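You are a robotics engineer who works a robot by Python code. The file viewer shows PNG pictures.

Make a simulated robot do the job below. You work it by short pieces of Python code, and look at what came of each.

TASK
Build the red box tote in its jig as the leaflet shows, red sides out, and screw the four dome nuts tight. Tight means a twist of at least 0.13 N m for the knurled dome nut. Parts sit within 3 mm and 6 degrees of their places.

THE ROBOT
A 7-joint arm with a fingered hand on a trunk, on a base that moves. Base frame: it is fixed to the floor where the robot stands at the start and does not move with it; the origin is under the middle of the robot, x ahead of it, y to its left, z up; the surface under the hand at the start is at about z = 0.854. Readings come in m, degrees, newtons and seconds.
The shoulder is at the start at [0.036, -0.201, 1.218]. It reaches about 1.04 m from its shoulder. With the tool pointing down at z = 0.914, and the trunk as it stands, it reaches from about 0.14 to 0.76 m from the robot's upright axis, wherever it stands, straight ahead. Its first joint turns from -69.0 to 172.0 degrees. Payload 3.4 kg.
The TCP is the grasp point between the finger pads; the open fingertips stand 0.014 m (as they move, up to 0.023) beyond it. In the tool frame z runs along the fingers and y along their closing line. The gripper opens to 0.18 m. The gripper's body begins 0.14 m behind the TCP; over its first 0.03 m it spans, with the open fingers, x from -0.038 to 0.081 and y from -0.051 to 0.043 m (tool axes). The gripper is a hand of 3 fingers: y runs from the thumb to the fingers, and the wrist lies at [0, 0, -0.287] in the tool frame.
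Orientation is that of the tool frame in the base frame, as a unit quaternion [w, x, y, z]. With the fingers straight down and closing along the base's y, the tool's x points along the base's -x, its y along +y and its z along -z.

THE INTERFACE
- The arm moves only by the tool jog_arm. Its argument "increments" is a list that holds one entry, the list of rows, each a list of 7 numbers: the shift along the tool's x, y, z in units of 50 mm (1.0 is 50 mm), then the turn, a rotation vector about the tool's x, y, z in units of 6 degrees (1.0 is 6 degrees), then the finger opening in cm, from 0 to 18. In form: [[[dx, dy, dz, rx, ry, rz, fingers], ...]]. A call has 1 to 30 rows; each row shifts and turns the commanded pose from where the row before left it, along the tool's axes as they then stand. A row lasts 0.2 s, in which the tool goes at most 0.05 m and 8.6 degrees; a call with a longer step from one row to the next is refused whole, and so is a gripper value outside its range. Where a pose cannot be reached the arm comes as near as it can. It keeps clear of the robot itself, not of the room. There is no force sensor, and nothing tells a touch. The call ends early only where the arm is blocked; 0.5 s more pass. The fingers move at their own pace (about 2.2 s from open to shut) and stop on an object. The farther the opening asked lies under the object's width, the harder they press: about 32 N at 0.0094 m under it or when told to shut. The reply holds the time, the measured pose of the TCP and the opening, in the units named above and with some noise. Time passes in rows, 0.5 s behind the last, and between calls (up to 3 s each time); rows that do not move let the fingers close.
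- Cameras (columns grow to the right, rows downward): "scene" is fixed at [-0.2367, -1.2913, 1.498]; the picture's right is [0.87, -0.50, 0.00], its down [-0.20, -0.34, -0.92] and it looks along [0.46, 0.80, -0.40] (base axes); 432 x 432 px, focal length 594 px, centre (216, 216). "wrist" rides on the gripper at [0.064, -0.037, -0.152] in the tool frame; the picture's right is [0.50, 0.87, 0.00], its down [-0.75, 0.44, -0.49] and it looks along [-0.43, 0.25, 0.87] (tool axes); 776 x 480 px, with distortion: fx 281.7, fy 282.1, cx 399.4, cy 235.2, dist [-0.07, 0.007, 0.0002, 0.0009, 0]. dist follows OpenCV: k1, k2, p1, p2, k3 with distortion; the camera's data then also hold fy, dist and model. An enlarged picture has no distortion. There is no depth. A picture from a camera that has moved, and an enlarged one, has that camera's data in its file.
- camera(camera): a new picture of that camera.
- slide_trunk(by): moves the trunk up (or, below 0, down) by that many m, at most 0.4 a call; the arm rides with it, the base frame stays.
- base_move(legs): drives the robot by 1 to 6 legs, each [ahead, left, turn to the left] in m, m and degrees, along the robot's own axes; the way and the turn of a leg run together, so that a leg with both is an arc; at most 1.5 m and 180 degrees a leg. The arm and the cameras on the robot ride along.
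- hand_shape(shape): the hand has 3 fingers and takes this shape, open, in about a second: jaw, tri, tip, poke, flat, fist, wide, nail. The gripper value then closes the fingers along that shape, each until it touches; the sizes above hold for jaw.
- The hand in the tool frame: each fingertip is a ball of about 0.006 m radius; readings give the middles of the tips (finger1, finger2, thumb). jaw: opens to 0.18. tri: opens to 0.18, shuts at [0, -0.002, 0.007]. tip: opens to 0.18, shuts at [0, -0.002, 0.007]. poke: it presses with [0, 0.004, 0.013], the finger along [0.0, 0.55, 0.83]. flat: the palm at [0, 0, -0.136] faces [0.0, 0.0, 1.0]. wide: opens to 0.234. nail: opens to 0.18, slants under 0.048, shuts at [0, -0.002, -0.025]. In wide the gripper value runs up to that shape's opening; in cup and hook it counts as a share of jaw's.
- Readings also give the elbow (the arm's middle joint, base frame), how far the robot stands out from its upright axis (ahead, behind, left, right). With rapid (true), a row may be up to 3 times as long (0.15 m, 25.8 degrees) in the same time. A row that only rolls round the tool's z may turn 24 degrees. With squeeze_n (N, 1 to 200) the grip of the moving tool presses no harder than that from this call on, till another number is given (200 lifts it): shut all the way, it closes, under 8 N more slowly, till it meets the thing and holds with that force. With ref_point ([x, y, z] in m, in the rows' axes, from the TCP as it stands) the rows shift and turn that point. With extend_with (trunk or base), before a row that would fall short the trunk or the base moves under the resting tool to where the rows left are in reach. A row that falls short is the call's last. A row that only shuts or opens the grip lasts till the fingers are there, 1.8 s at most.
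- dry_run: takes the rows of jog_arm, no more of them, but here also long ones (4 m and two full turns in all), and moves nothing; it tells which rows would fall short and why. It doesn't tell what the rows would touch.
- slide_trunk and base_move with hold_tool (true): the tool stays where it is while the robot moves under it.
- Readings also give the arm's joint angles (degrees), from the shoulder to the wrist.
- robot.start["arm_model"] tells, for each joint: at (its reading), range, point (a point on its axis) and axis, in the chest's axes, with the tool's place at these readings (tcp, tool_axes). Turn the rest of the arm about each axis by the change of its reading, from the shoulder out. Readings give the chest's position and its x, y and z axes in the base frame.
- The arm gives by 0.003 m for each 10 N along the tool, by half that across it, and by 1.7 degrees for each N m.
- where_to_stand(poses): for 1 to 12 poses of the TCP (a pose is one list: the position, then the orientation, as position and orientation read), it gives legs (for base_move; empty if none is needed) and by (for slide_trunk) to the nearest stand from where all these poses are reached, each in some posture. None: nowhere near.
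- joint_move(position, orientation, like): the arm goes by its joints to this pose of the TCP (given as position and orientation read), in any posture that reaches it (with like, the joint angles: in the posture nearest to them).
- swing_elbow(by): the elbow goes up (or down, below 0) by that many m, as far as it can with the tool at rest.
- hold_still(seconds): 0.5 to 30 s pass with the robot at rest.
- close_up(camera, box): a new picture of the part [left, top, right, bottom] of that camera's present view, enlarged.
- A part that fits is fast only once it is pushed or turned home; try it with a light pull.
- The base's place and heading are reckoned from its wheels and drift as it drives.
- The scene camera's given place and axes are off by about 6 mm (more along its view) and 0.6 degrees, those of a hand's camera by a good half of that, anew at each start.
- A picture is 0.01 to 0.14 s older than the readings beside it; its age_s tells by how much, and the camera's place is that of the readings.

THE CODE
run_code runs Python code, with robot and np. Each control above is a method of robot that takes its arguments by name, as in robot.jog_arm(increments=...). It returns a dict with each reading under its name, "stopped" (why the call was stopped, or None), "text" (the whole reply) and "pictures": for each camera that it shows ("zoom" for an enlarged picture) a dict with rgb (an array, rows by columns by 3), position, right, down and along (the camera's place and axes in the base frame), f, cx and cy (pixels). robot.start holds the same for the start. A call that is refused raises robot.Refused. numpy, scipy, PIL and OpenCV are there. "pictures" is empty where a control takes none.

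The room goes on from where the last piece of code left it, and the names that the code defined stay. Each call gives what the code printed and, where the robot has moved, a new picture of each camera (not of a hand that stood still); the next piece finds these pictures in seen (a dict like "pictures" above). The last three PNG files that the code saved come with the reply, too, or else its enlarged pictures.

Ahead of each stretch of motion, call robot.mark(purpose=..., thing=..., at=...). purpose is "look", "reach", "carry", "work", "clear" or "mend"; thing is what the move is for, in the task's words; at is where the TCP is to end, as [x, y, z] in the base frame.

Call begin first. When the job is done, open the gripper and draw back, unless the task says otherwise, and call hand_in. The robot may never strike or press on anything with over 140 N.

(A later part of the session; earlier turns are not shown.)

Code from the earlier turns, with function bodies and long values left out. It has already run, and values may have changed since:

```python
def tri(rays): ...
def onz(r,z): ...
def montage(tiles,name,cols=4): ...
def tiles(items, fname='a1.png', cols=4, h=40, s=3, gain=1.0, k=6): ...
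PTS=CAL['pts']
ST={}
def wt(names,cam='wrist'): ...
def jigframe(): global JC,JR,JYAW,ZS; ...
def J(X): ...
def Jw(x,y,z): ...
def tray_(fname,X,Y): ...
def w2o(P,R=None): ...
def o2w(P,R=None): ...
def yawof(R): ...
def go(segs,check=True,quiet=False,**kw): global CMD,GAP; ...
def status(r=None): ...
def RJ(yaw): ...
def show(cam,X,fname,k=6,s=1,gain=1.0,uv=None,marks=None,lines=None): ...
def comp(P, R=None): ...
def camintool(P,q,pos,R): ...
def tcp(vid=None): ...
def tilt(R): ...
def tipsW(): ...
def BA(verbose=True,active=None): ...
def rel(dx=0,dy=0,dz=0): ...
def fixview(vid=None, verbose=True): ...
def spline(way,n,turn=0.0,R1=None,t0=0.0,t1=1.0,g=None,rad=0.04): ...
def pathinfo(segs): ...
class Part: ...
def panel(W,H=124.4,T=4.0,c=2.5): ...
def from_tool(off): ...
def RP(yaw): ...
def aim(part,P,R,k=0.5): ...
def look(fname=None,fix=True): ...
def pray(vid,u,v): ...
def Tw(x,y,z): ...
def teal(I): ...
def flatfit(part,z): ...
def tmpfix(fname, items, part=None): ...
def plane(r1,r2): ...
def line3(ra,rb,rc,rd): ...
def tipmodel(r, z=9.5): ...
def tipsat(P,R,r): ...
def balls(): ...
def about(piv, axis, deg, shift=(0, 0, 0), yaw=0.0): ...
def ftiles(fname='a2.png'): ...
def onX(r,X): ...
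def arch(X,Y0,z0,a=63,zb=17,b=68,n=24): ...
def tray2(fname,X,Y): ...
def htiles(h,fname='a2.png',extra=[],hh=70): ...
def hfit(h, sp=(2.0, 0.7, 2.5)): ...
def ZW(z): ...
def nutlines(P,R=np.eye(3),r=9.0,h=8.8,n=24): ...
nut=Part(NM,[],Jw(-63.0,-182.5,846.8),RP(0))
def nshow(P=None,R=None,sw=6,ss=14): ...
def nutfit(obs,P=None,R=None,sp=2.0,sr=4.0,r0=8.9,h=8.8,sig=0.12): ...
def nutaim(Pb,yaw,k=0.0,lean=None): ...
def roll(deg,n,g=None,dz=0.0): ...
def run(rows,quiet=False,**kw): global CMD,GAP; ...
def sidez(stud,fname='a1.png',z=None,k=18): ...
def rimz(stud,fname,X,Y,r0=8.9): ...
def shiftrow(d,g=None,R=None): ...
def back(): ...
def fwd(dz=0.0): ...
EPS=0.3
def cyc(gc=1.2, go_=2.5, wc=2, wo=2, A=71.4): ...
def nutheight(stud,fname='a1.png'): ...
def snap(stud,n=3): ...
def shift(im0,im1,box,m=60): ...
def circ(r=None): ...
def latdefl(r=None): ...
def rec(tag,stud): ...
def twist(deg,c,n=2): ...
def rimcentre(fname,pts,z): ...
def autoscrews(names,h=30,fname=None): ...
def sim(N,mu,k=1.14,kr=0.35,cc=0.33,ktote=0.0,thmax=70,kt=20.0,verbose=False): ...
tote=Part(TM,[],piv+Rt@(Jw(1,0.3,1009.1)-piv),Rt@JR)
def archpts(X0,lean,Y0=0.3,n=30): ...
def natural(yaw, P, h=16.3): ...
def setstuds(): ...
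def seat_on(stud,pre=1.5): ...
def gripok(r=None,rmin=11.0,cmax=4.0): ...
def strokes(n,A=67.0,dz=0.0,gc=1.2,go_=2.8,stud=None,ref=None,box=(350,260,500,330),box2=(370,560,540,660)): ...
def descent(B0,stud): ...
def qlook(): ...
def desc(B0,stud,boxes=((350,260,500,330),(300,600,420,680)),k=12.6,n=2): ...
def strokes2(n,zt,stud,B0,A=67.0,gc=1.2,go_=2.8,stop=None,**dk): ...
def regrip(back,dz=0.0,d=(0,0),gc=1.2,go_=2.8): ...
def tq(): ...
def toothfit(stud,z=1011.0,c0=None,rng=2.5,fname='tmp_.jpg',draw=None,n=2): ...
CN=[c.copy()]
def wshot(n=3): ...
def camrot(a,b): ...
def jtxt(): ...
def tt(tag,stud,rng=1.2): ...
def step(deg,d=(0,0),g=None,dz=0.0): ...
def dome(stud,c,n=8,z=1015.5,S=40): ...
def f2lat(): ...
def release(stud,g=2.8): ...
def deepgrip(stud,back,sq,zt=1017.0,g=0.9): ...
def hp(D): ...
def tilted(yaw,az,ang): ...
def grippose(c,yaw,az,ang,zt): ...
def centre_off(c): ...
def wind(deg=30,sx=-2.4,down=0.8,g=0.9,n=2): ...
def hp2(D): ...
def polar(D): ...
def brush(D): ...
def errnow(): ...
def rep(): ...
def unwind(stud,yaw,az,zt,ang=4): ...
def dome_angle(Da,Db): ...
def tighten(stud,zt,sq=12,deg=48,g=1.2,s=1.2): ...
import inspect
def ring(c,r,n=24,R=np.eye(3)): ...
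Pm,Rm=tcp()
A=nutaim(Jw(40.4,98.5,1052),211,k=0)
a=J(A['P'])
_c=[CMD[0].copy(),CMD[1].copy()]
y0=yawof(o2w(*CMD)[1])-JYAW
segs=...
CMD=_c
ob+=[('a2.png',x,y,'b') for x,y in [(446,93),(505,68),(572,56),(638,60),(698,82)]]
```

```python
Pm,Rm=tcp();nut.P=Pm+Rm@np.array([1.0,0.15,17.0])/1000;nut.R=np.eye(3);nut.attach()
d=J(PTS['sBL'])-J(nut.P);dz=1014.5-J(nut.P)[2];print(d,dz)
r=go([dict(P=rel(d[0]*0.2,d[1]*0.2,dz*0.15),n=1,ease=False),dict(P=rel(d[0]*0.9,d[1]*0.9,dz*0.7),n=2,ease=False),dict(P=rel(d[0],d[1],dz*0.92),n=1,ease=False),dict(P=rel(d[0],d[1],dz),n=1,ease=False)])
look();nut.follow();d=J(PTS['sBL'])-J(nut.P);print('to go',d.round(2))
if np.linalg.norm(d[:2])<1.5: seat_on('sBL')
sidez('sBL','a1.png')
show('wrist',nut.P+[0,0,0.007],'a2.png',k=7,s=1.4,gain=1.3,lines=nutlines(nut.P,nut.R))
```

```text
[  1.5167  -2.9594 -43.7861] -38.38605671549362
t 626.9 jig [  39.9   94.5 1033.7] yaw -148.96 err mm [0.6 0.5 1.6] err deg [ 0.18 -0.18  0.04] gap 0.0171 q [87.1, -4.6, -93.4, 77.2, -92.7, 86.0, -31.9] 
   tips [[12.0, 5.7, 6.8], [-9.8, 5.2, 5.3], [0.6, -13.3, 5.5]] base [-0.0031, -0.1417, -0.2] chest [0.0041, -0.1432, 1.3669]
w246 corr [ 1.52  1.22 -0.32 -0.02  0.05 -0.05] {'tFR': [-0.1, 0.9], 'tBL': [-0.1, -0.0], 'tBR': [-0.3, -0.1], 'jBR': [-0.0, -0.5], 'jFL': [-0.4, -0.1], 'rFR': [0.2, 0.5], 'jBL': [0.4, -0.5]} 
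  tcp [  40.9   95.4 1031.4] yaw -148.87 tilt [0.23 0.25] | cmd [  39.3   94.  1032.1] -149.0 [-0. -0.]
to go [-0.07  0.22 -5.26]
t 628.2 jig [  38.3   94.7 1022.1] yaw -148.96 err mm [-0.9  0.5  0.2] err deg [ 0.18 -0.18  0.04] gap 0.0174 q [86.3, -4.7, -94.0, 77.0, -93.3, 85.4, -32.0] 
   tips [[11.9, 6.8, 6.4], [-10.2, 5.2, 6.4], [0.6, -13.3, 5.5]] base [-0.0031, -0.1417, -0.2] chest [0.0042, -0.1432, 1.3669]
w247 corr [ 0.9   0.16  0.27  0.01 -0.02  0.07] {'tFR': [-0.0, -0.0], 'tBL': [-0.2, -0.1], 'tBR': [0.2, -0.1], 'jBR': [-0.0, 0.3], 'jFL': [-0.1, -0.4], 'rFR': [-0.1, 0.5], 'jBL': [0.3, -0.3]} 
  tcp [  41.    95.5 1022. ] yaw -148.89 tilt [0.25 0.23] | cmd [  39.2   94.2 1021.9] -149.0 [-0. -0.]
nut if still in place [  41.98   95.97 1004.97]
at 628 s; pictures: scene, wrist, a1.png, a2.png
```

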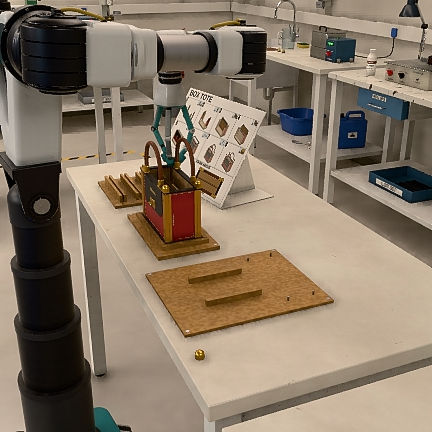

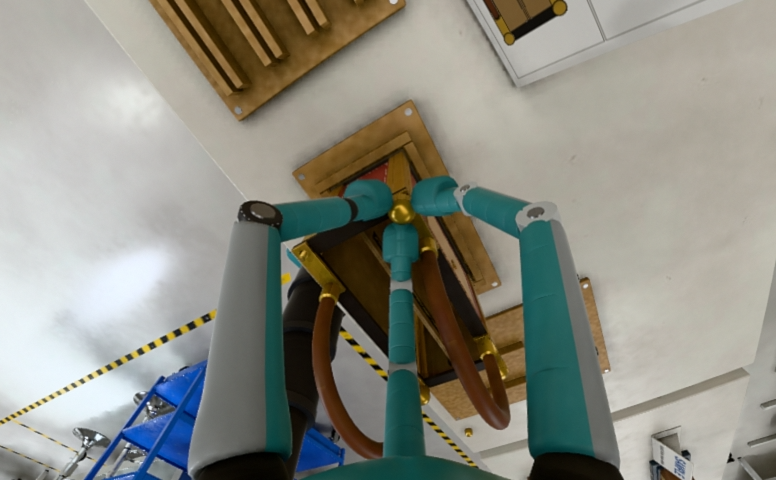

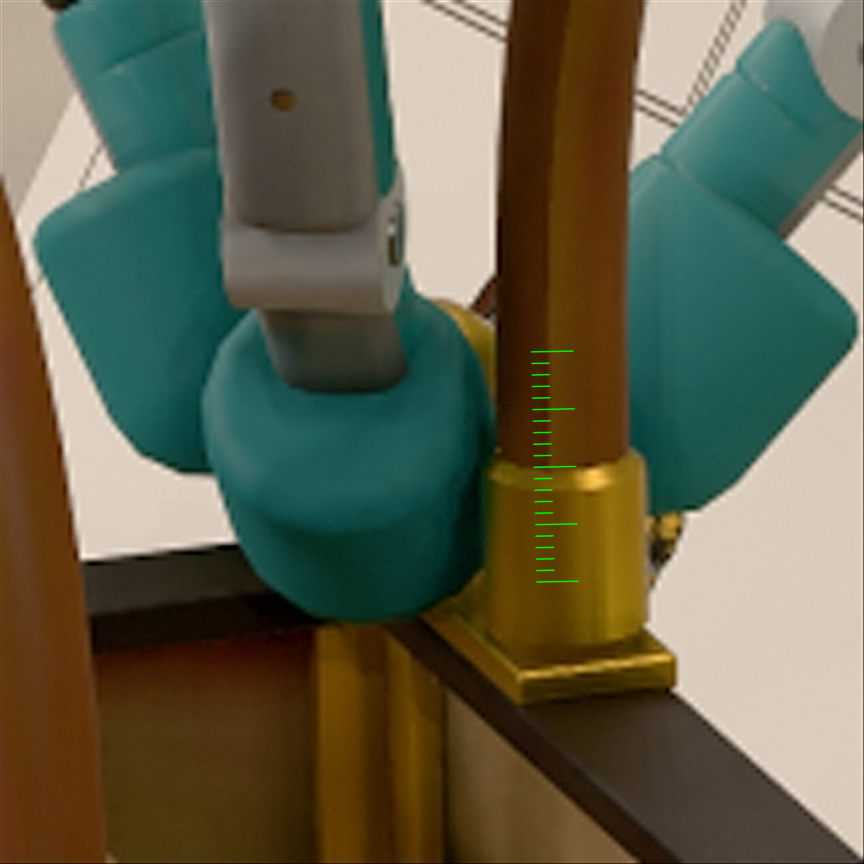

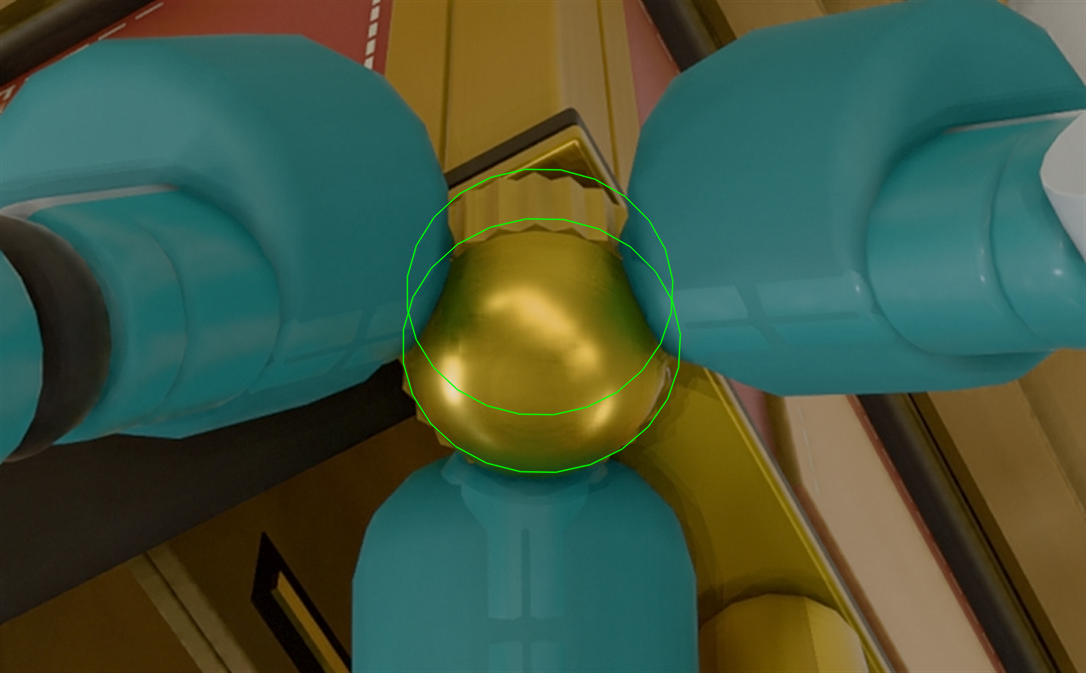

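```python
def yawlag(n=3):
    v=[]
    for i in range(n):
        qlook();v.append((yawof(tcp()[1])-yawof(o2w(*CMD)[1])+180)%360-180)
    return np.mean(v),np.std(v)
robot.mark(purpose="work",thing="dome nut",at=[float(v) for v in CMD[0]])
TL=[]
r=run(roll(64,3,dz=0.2),squeeze_n=9)
print('lag %.3f sd %.3f'%yawlag())
rec('s1','sBL');sidez('sBL','a1.png')
c,ph,s=toothfit('sBL',z=1014.3,rng=1.5);print(c,ph,s)
if gripok()[0]:
    r=run(roll(EPS*2,2,2.9)+roll(-64.6,3,2.9))
    rec('open','sBL');c,ph,s=toothfit('sBL',z=1014.3,rng=1.5,draw='fit');print(c,ph,s,centre_off(c))
montage(TL,'a2.png',3)
p=show('wrist',PTS['sBL']+[0,0,0.004],'a3.png',k=9,s=1.5,gain=1.4)
```

```text
t 629.3 jig [  39.3   95.7 1022. ] yaw 147.25 err mm [0.1 1.5 0.3] err deg [0.36 0.04 0.25] gap 0.0163 q [85.6, -4.6, -93.1, 77.0, -94.0, 86.0, 31.9] 
   tips [[12.1, 5.0, 6.8], [-10.2, 5.2, 6.4], [0.3, -13.6, 7.8]] base [-0.0032, -0.1417, -0.2] chest [0.0053, -0.1425, 1.3673]
lag 0.203 sd 0.000
s1 t 629.3 tcp [  40.5   96.  1021.8] yaw err cam 0.20 read 0.25 yaw 147.2 gap 0.0163 r,lat,z [[13.0, -1.7, 6.8], [11.4, 0.6, 6.4], [13.6, 0.3, 7.8]] centre [ 0.9 -0.9] 12.7
[41.6668 96.1059] 1.6817166298616444 41.286291524946506
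t 630.9 jig [  40.2   95.  1021.7] yaw -148.96 err mm [1.  0.8 0. ] err deg [ 0.15 -0.07  0.04] gap 0.0285 q [86.4, -4.8, -94.3, 76.7, -92.9, 85.2, -32.2] 
   tips [[18.0, 10.6, 6.8], [-17.2, 9.3, 6.8], [-0.9, -21.2, 8.0]] base [-0.0031, -0.1417, -0.2] chest [0.0055, -0.1434, 1.3682]
open t 630.9 tcp [  41.4   95.5 1020.7] yaw err cam 0.09 read 0.04 yaw -148.9 gap 0.0285 r,lat,z [[20.9, 0.2, 6.8], [19.5, 0.5, 6.8], [21.2, -0.9, 8.0]] centre [ 0.8 -0.7] 20.6
[41.6971 95.9603] 1.182695598334974 71.84114014843543 [-1.0478  0.8229]
at 631 s; pictures: scene, wrist, a1.png, a2.png, a3.png
```

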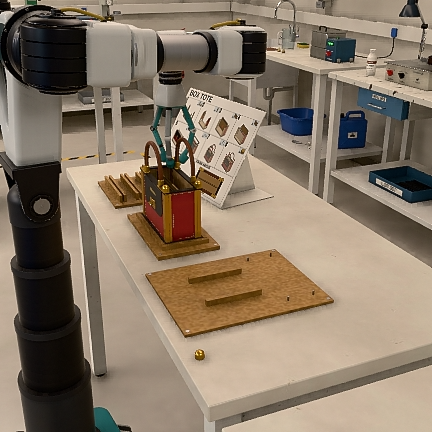

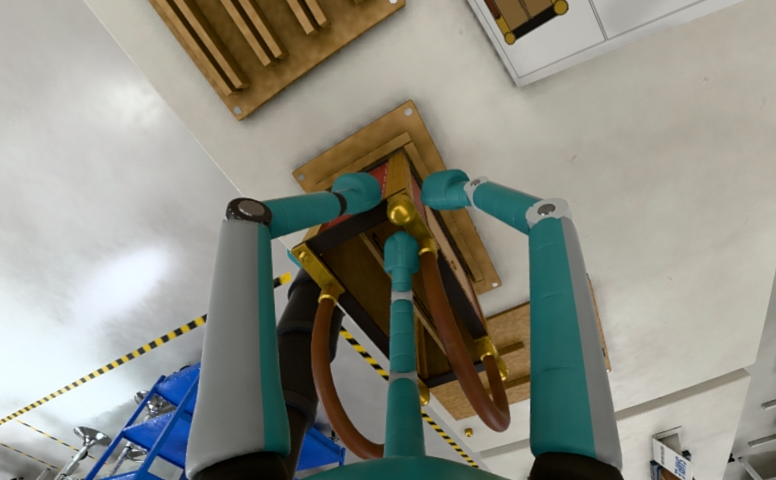

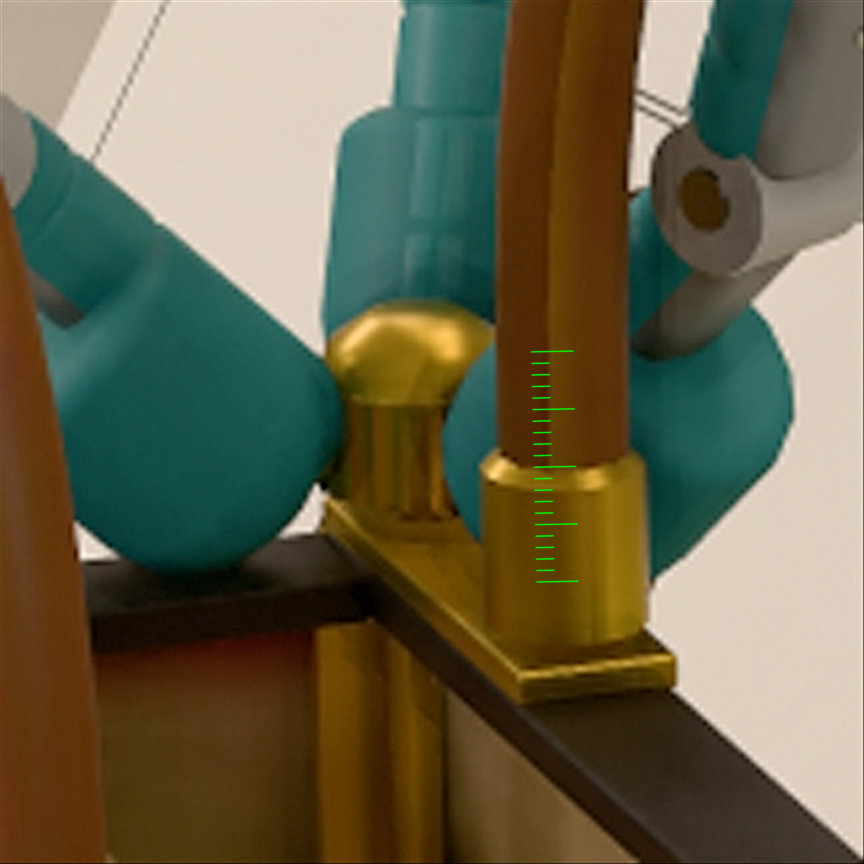

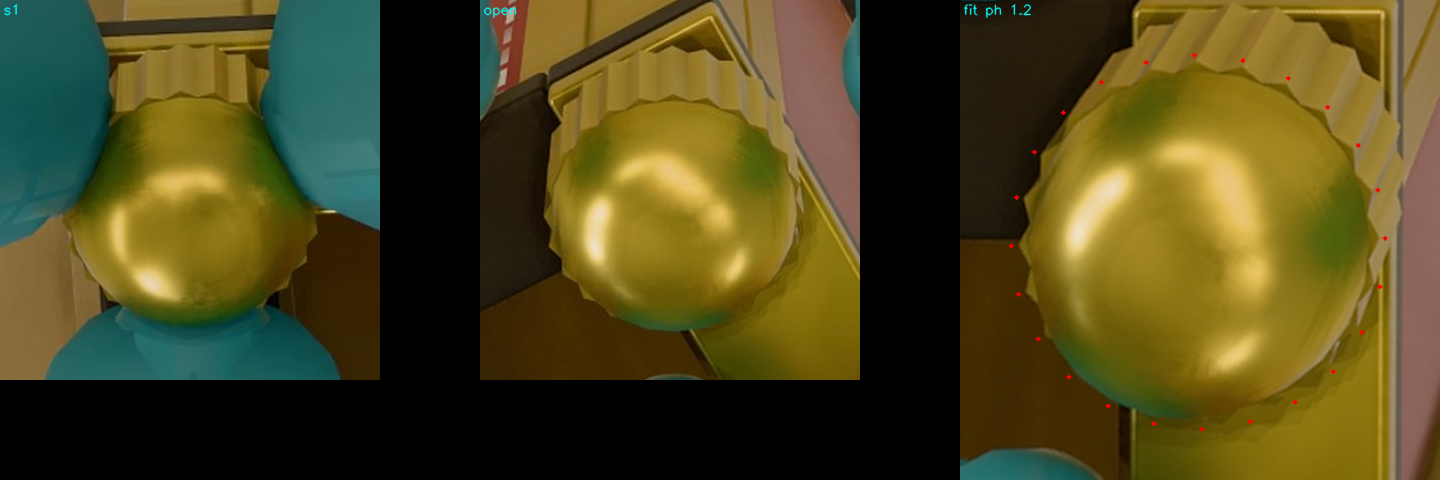

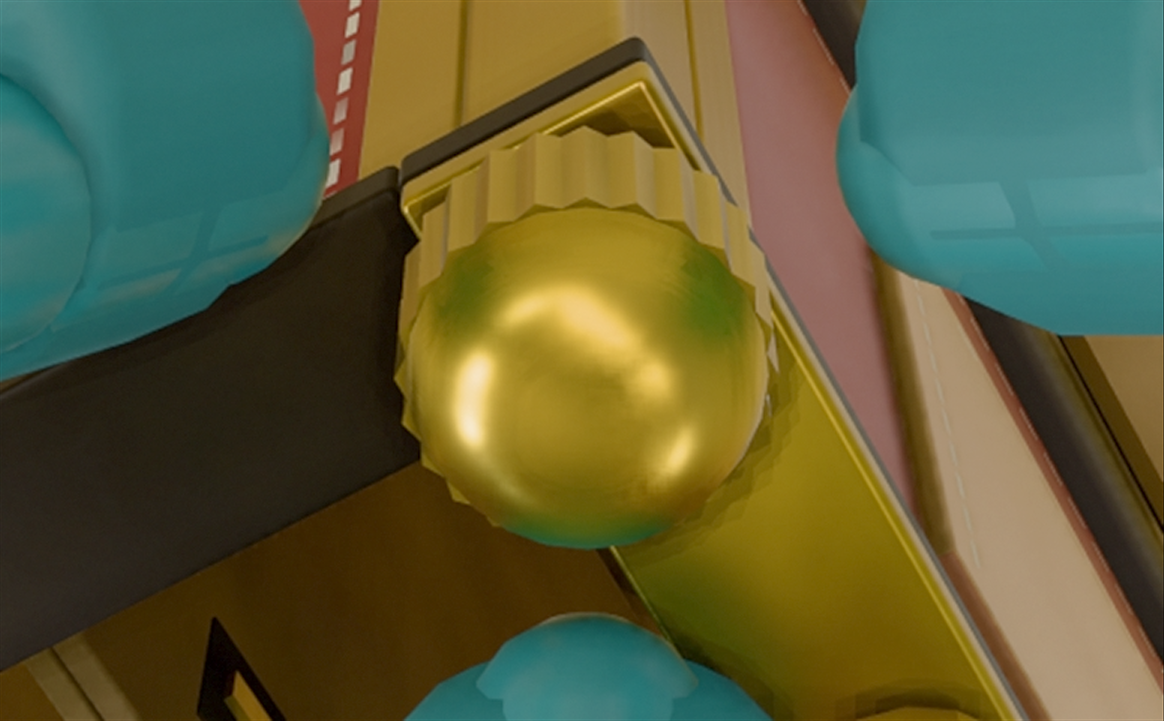

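```python
def cyc(A=66.0,dz=0.0,d=(0,0),gc=1.2,go_=2.8):
    b=roll(-A-EPS*4,3,go_,dz=dz);return roll(EPS*2,2,go_)+b+roll(EPS*2,2,gc)+roll(A,3,gc)
print(J(tcp()[0]),yawof(o2w(*CMD)[1])-JYAW)
r=run(step(EPS,(-0.5,0.4),g=1.2)+roll(EPS,1,1.2)+roll(63.4,3,1.2),quiet=True,squeeze_n=9)
def wound(tag=''):
    qlook();ok,c,rad,ye=gripok();lag=(yawof(tcp()[1])-yawof(o2w(*CMD)[1])+180)%360-180
    print(tag,'t %.1f tcp %s yaw %.1f lag %.3f centre %s r %.1f lat %s'%(ST['last']['clock'],J(tcp()[0]).round(1),(yawof(tcp()[1])-JYAW)%360,lag,c.round(1),rad,latdefl()));return ok
wound();B0=snap('sBL');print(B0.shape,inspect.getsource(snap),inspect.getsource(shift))
for i in range(2):
    r=run(cyc(),quiet=True)
    if not wound(): break
B1=snap('sBL')
print(shift(B0,B1,(340,280,480,345)),shift(B0,B1,(340,370,440,420)),shift(B0,B1,(200,560,420,680)))
sidez('sBL','a1.png')
```

```text
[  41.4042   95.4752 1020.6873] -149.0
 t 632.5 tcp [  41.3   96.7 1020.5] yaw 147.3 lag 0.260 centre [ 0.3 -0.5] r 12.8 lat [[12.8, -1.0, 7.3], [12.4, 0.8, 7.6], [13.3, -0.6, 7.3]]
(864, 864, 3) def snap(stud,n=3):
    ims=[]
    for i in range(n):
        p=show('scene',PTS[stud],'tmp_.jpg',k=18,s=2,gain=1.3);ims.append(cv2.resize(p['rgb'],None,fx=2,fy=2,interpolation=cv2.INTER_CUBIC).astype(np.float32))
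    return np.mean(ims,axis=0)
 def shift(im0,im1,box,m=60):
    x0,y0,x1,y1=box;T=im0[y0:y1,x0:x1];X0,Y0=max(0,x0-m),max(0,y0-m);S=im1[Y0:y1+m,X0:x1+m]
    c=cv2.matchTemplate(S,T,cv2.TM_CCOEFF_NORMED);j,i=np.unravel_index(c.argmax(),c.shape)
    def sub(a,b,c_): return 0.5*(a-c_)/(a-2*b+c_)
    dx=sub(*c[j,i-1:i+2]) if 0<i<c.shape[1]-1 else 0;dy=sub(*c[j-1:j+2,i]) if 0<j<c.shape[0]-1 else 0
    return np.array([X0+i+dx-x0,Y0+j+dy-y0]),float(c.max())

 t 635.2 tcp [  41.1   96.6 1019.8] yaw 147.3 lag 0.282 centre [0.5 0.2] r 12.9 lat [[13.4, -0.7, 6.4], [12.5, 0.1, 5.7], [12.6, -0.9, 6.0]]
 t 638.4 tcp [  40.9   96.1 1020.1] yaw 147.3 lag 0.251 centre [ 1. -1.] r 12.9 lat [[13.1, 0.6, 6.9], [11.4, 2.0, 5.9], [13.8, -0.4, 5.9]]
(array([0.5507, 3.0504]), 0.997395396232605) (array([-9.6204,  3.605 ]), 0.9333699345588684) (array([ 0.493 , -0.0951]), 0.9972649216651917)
at 638 s; pictures: scene, wrist, a1.png
```

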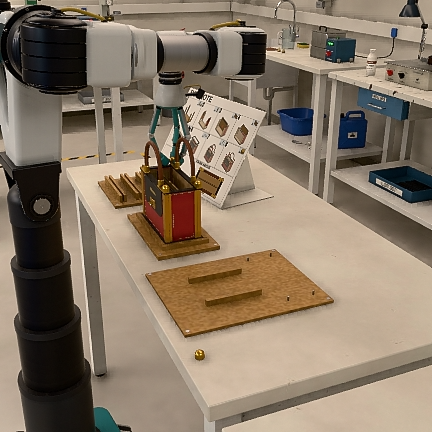

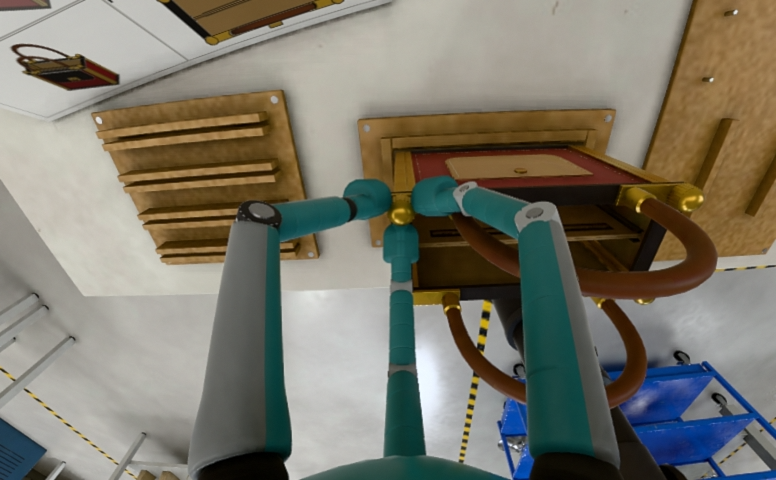

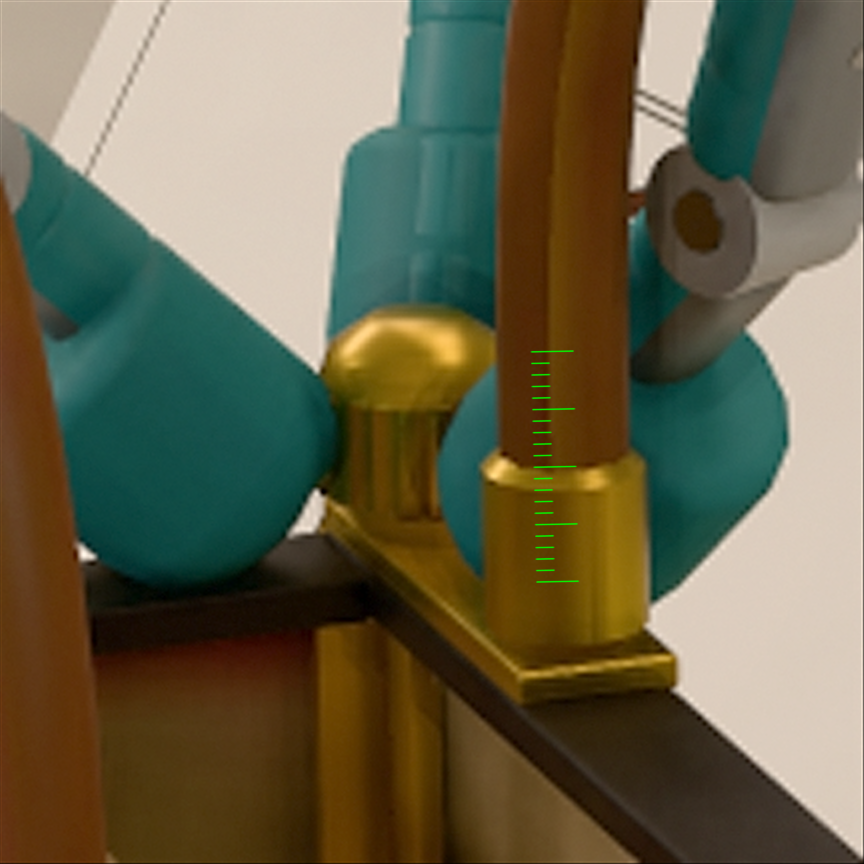

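```python
LOG=[]
def descL(B0,stud,boxes=((345,280,475,345),(200,590,420,680)),k=11.5):
    B1=snap(stud,2);a=shift(B0,B1,boxes[0]);f=shift(B0,B1,boxes[1]);return (a[0][1]-f[0][1])/k,f[0],min(a[1],f[1])
def rundown(stud,B0,calls,per=3,zt=1020.2,stop=9,**dk):
    for i in range(calls):
        z=J(tcp()[0])[2];dz=float(np.clip((z-zt)*0.6,-0.6,0.6)) if abs(z-zt)>0.3 else 0.0
        rows=cyc(dz=dz)
        for j in range(per-1): rows+=cyc()
        r=run(rows,quiet=True);ok=wound();d=descL(B0,stud,**dk);LOG.append((stud,per,d[0]))
        print('    descent %.2f frame %s q %.2f'%(d[0],d[1].round(1),d[2]))
        if r['stopped'] or not ok or np.linalg.norm(d[1])>12: print('HALT');return False
        if d[0]>stop: print('near the foot');return True
    return True
rundown('sBL',B0,5)
sidez('sBL','a1.png')
```

```text
t 644.9 tcp [  41.    95.7 1020.7] yaw 147.1 lag 0.130 centre [ 0.9 -1. ] r 12.8 lat [[13.1, -0.2, 5.9], [11.5, -0.2, 6.8], [13.8, -0.4, 5.9]]
    descent 0.68 frame [ 0.4 -0.1] q 1.00
 t 651.6 tcp [  40.8   96.2 1020.5] yaw 147.3 lag 0.258 centre [ 1.6 -0.3] r 13.0 lat [[14.1, 0.5, 6.8], [11.5, -0.2, 6.8], [13.3, 0.6, 7.6]]
    descent 1.01 frame [0.6 0.1] q 1.00
 t 658.2 tcp [  40.7   95.8 1020.5] yaw 147.2 lag 0.198 centre [ 1.7 -0.5] r 12.8 lat [[13.8, 0.8, 6.1], [10.9, 1.5, 5.9], [13.2, 0.1, 5.3]]
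    descent 1.41 frame [0.7 0.2] q 1.00
 t 664.9 tcp [  41.4   95.6 1020.3] yaw 147.3 lag 0.320 centre [ 0.3 -0.2] r 13.0 lat [[13.1, -0.9, 6.7], [12.7, -0.3, 5.3], [13.2, 0.1, 5.3]]
    descent 1.78 frame [0.8 0.2] q 1.00
 t 671.4 tcp [  41.2   95.9 1019.9] yaw 147.1 lag 0.149 centre [ 0.1 -0.5] r 13.1 lat [[12.9, -1.5, 6.8], [12.7, -0.3, 5.3], [13.6, 0.1, 6.1]]
    descent 2.15 frame [0.8 0.2] q 1.00
at 671 s; pictures: scene, wrist, a1.png
```

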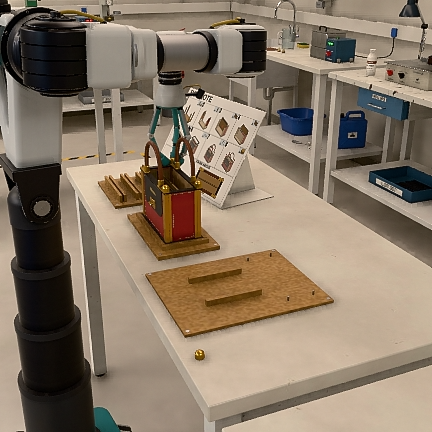

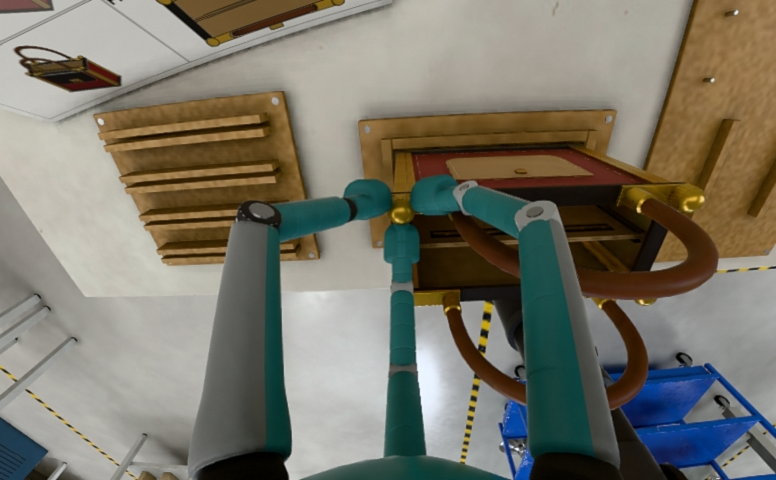

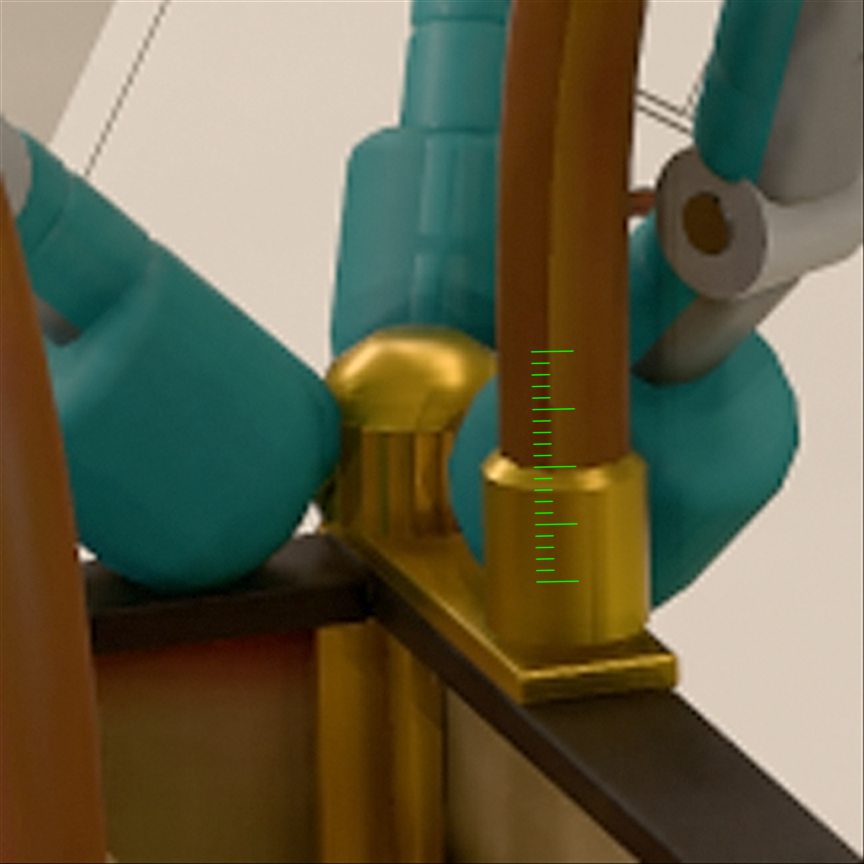

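```python
rundown('sBL',B0,2,zt=1019.8)
PH=[]
def wph(stud,z,rng=1.0):
    c,ph,s=toothfit(stud,z=z,c0=CN[0],rng=rng,draw='w');CN[0]=c;print('    nut',c.round(2),'phase %.1f (%.0f)'%(ph,s));PH.append(ph);return ph
TL=[];CN[0]=J(PTS['sBL'])[:2]
wph('sBL',1011.2)
sidez('sBL','a1.png');montage(TL,'a2.png',3)
```

```text
t 678.1 tcp [  40.7   96.5 1020.2] yaw 147.3 lag 0.331 centre [ 0.8 -1.1] r 12.6 lat [[12.6, 0.9, 6.4], [11.3, -0.5, 6.3], [13.6, -0.2, 7.1]]
    descent 2.54 frame [0.9 0.2] q 0.99
 t 684.7 tcp [  41.4   95.8 1020. ] yaw 147.2 lag 0.224 centre [-0.3 -0.4] r 13.2 lat [[12.8, -0.2, 7.2], [13.2, -0.1, 7.7], [13.6, -0.2, 7.1]]
    descent 2.89 frame [0.8 0.4] q 1.00
    nut [41.41 96.04] phase 7.8 (42)
at 687 s; pictures: scene, wrist, a1.png, a2.png
```

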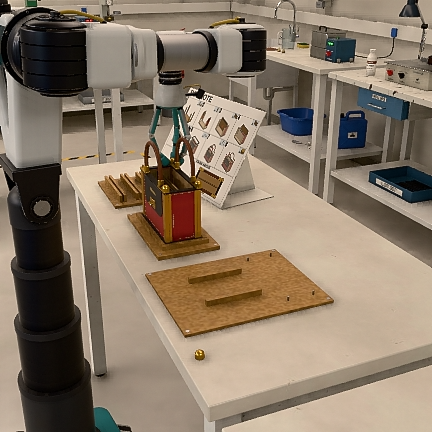

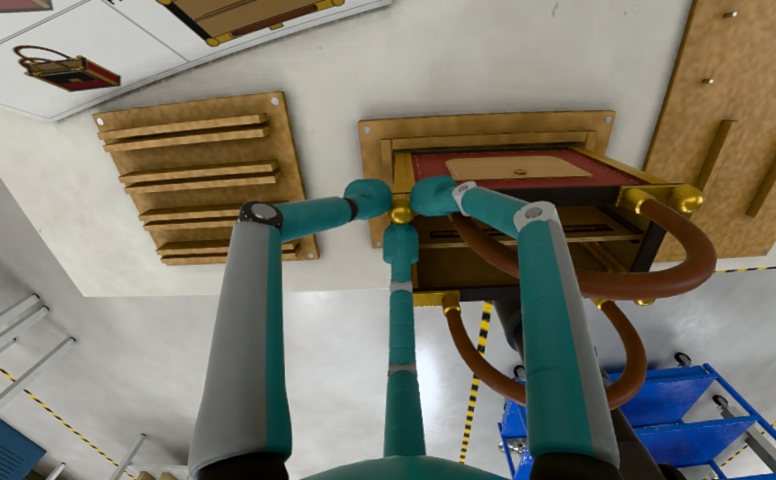

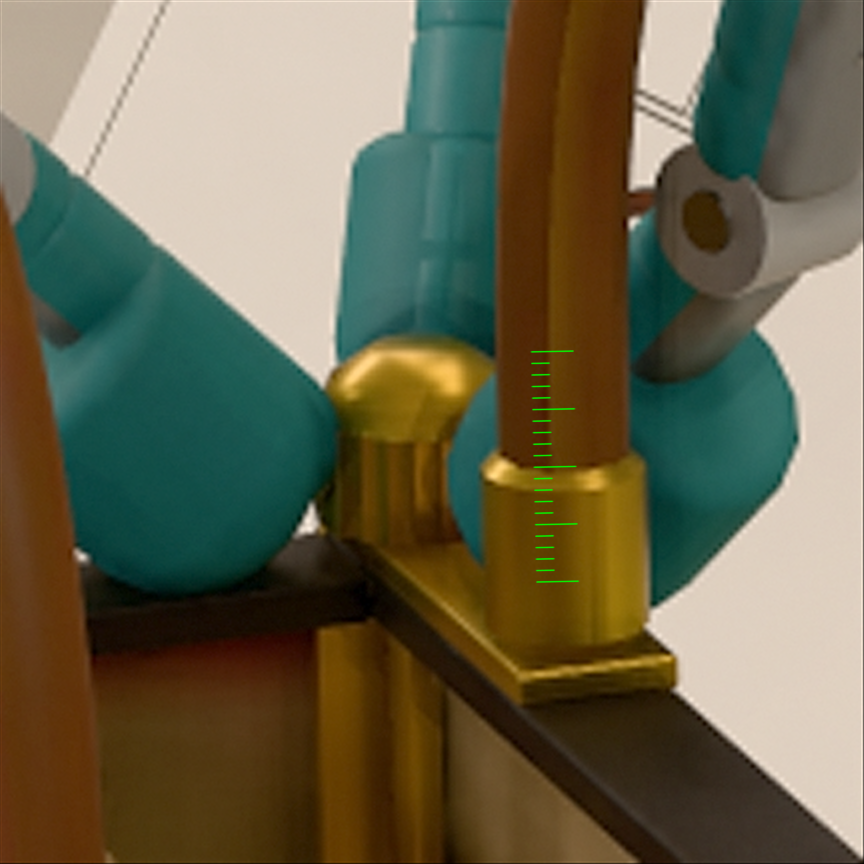

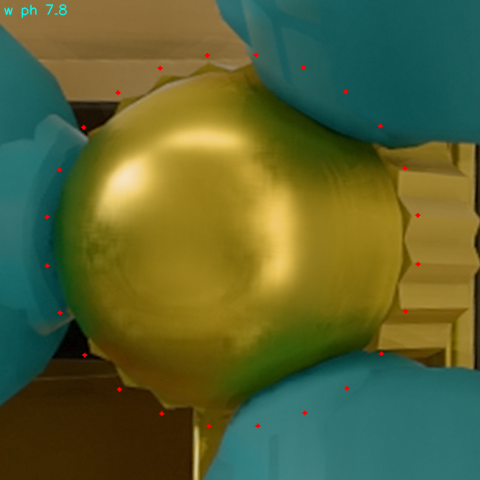

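```python
TL=[]
for i in range(2):
    ok=rundown('sBL',B0,1,per=1,zt=1019.7);wph('sBL',1011.0);print('    ',f2lat(),ST['last']['joint angles'])
    if not ok or circ()[1]<12: break
sidez('sBL','a1.png'); montage(TL,'a2.png',3)
```

```text
t 689.2 tcp [  41.    95.8 1020. ] yaw 147.2 lag 0.220 centre [1.2 0.1] r 12.9 lat [[14.0, 0.6, 7.2], [11.9, 0.2, 7.0], [12.7, -0.0, 5.9]]
    descent 2.95 frame [4.1 4.3] q 0.99
    nut [41.52 95.23] phase 1.2 (44)
     (np.float64(-1.41), 285) [87.6, -4.7, -95.2, 77.1, -91.7, 84.2, 32.0]
 t 691.8 tcp [  41.6   95.4 1020.1] yaw 147.4 lag 0.352 centre [ 0.2 -0.3] r 12.5 lat [[12.2, -3.0, 6.1], [12.1, -0.8, 6.7], [12.7, -0.0, 5.9]]
    descent 3.01 frame [3.8 4.1] q 1.00
    nut [41.5  95.26] phase 9.1 (41)
     (np.float64(-2.37), 284) [86.4, -4.6, -94.2, 77.1, -93.1, 85.1, 31.8]
at 692 s; pictures: scene, wrist, a1.png, a2.png
```

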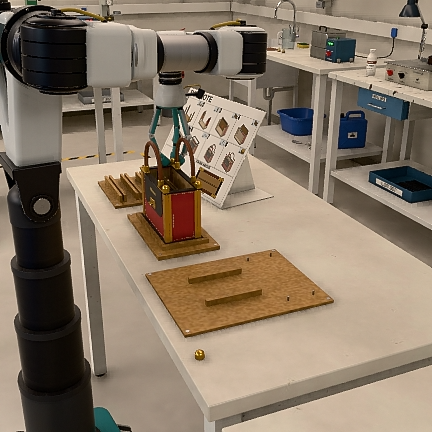

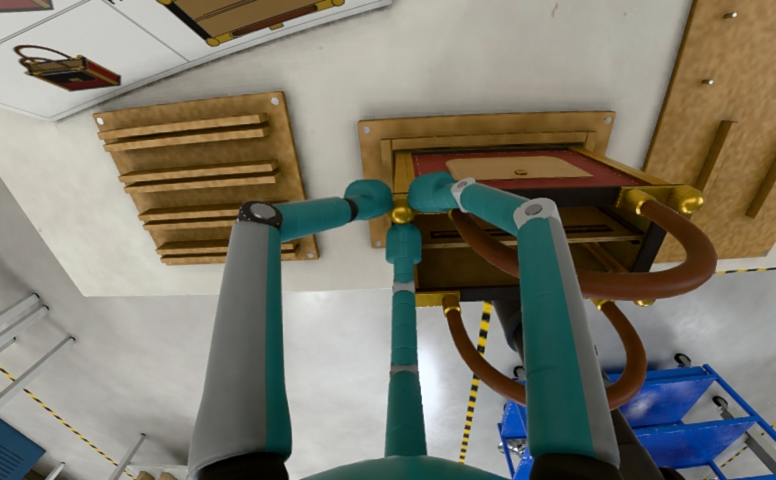

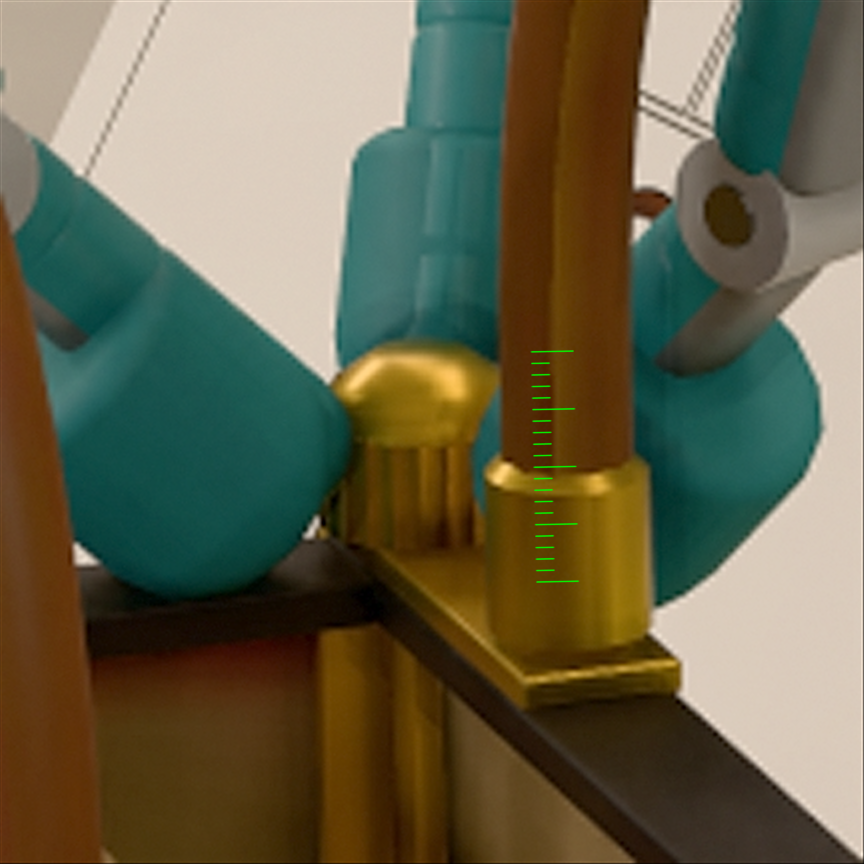

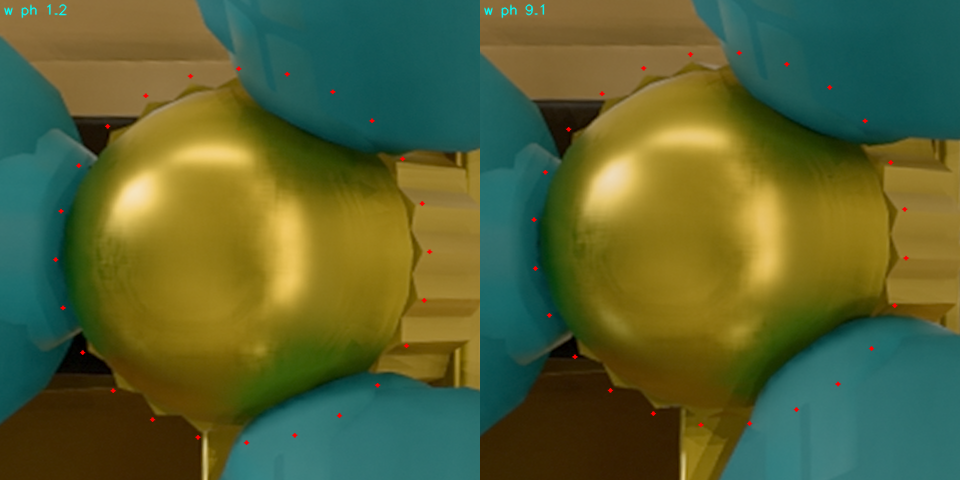

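```python
TL=[]
for i in range(2):
    ok=rundown('sBL',B0,1,per=1,zt=1019.6);wph('sBL',1011.0);print('    ',f2lat(),ST['last']['joint angles'])
    if not ok or circ()[1]<11.8: break
sidez('sBL','a1.png');montage(TL,'a2.png',3)
```

```text
t 694.5 tcp [  41.5   95.2 1020. ] yaw 147.0 lag 0.034 centre [-1.3  0.2] r 12.4 lat [[10.7, -3.1, 6.0], [13.1, -3.1, 7.4], [12.1, -0.0, 5.8]]
    descent 2.85 frame [-14.6   3.2] q 0.96
HALT
    nut [40.94 96.22] phase 6.2 (24)
     (np.float64(-3.5), 283) [86.5, -4.6, -94.4, 77.1, -93.0, 84.9, 32.1]
at 694 s; pictures: scene, wrist, a1.png, a2.png
```

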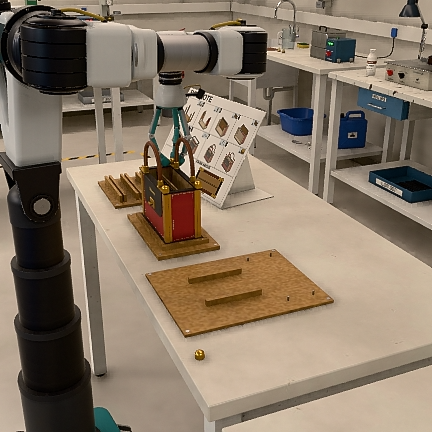

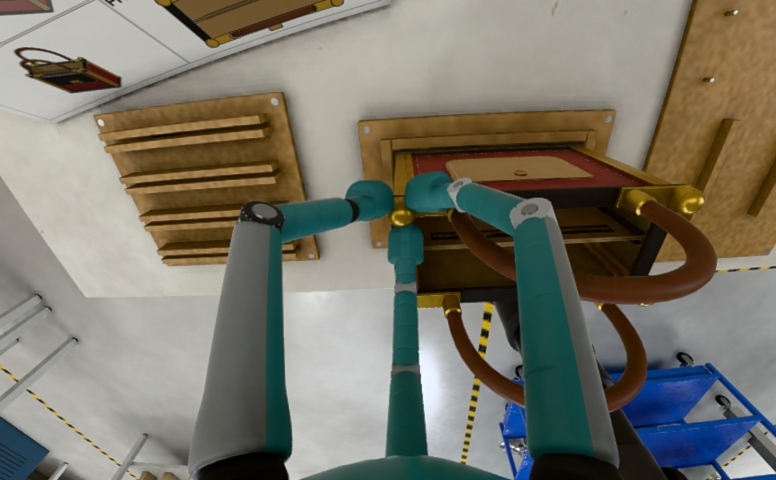

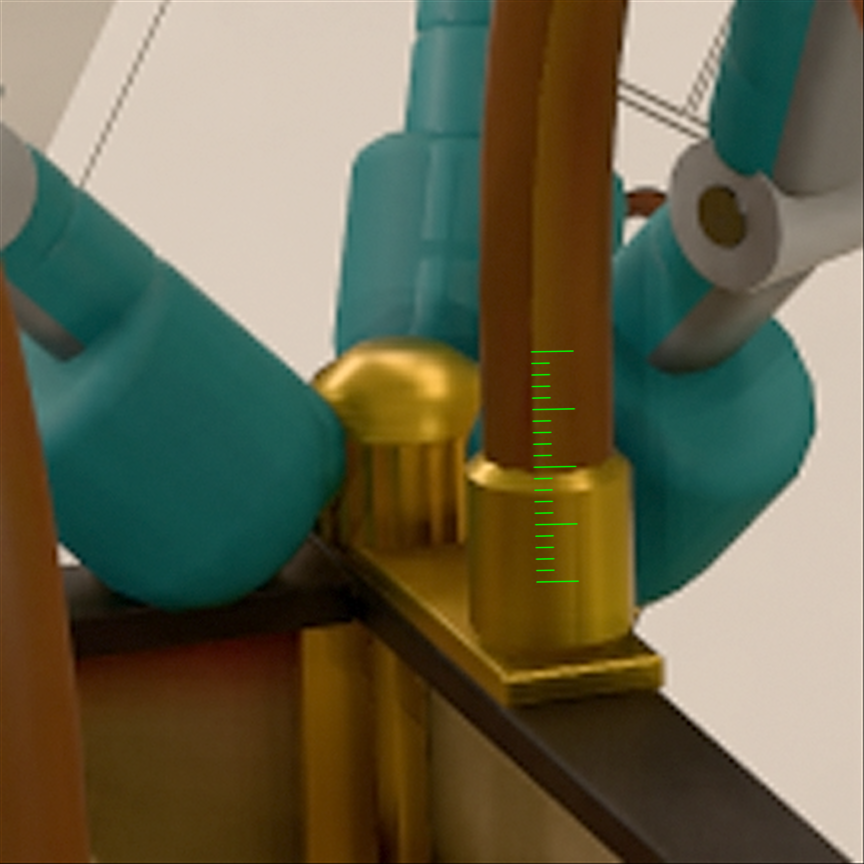

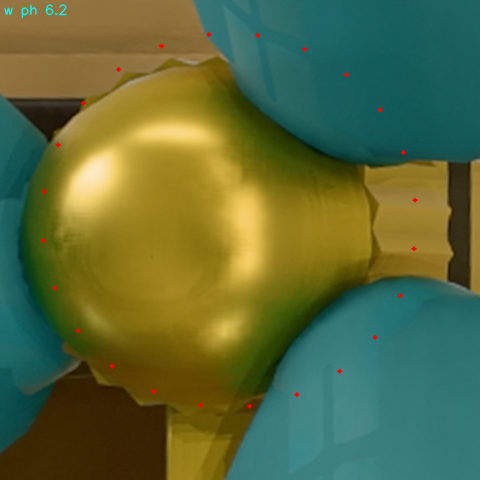

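```python
TL=[];CN[0]=np.array([40.5,95.8])
ph=unwind('sBL',207,255,1017.9)
print(f2lat(),centre_off(CN[0]));status()
d=descL(B0,'sBL');print(d)
sidez('sBL','a1.png');montage(TL,'a2.png',3)
```

```text
open   t 697.4 tcp [  39.    97.2 1017.5] yaw -152.9 err 0.17/0.20 | nut [40.1 95.4] in tool [0.4 1.7] phase 10.7 (66) | gap 29.9 r 21.1 fingers [[21.2, 0.3, 6.8], [21.6, -0.0, 7.7], [20.6, -0.2, 7.2]]
(np.float64(-1.45), 275) [-0.0822 -0.703 ]
t 697.4 jig [  37.7   97.2 1019. ] yaw -152.87 err mm [0.3 0.9 0.7] err deg [ 0.12 -0.15  0.2 ] gap 0.0299 q [87.0, -8.0, -95.7, 72.1, -90.9, 87.8, -29.7] 
   tips [[18.2, 10.8, 6.8], [-18.7, 10.8, 7.7], [-0.2, -20.6, 7.2]] base [-0.0031, -0.1417, -0.2] chest [0.0053, -0.1422, 1.3668]
(np.float64(-1.9996575551998357), array([53.5497, 60.    ]), 0.40888068079948425)
at 697 s; pictures: scene, wrist, a1.png, a2.png
```

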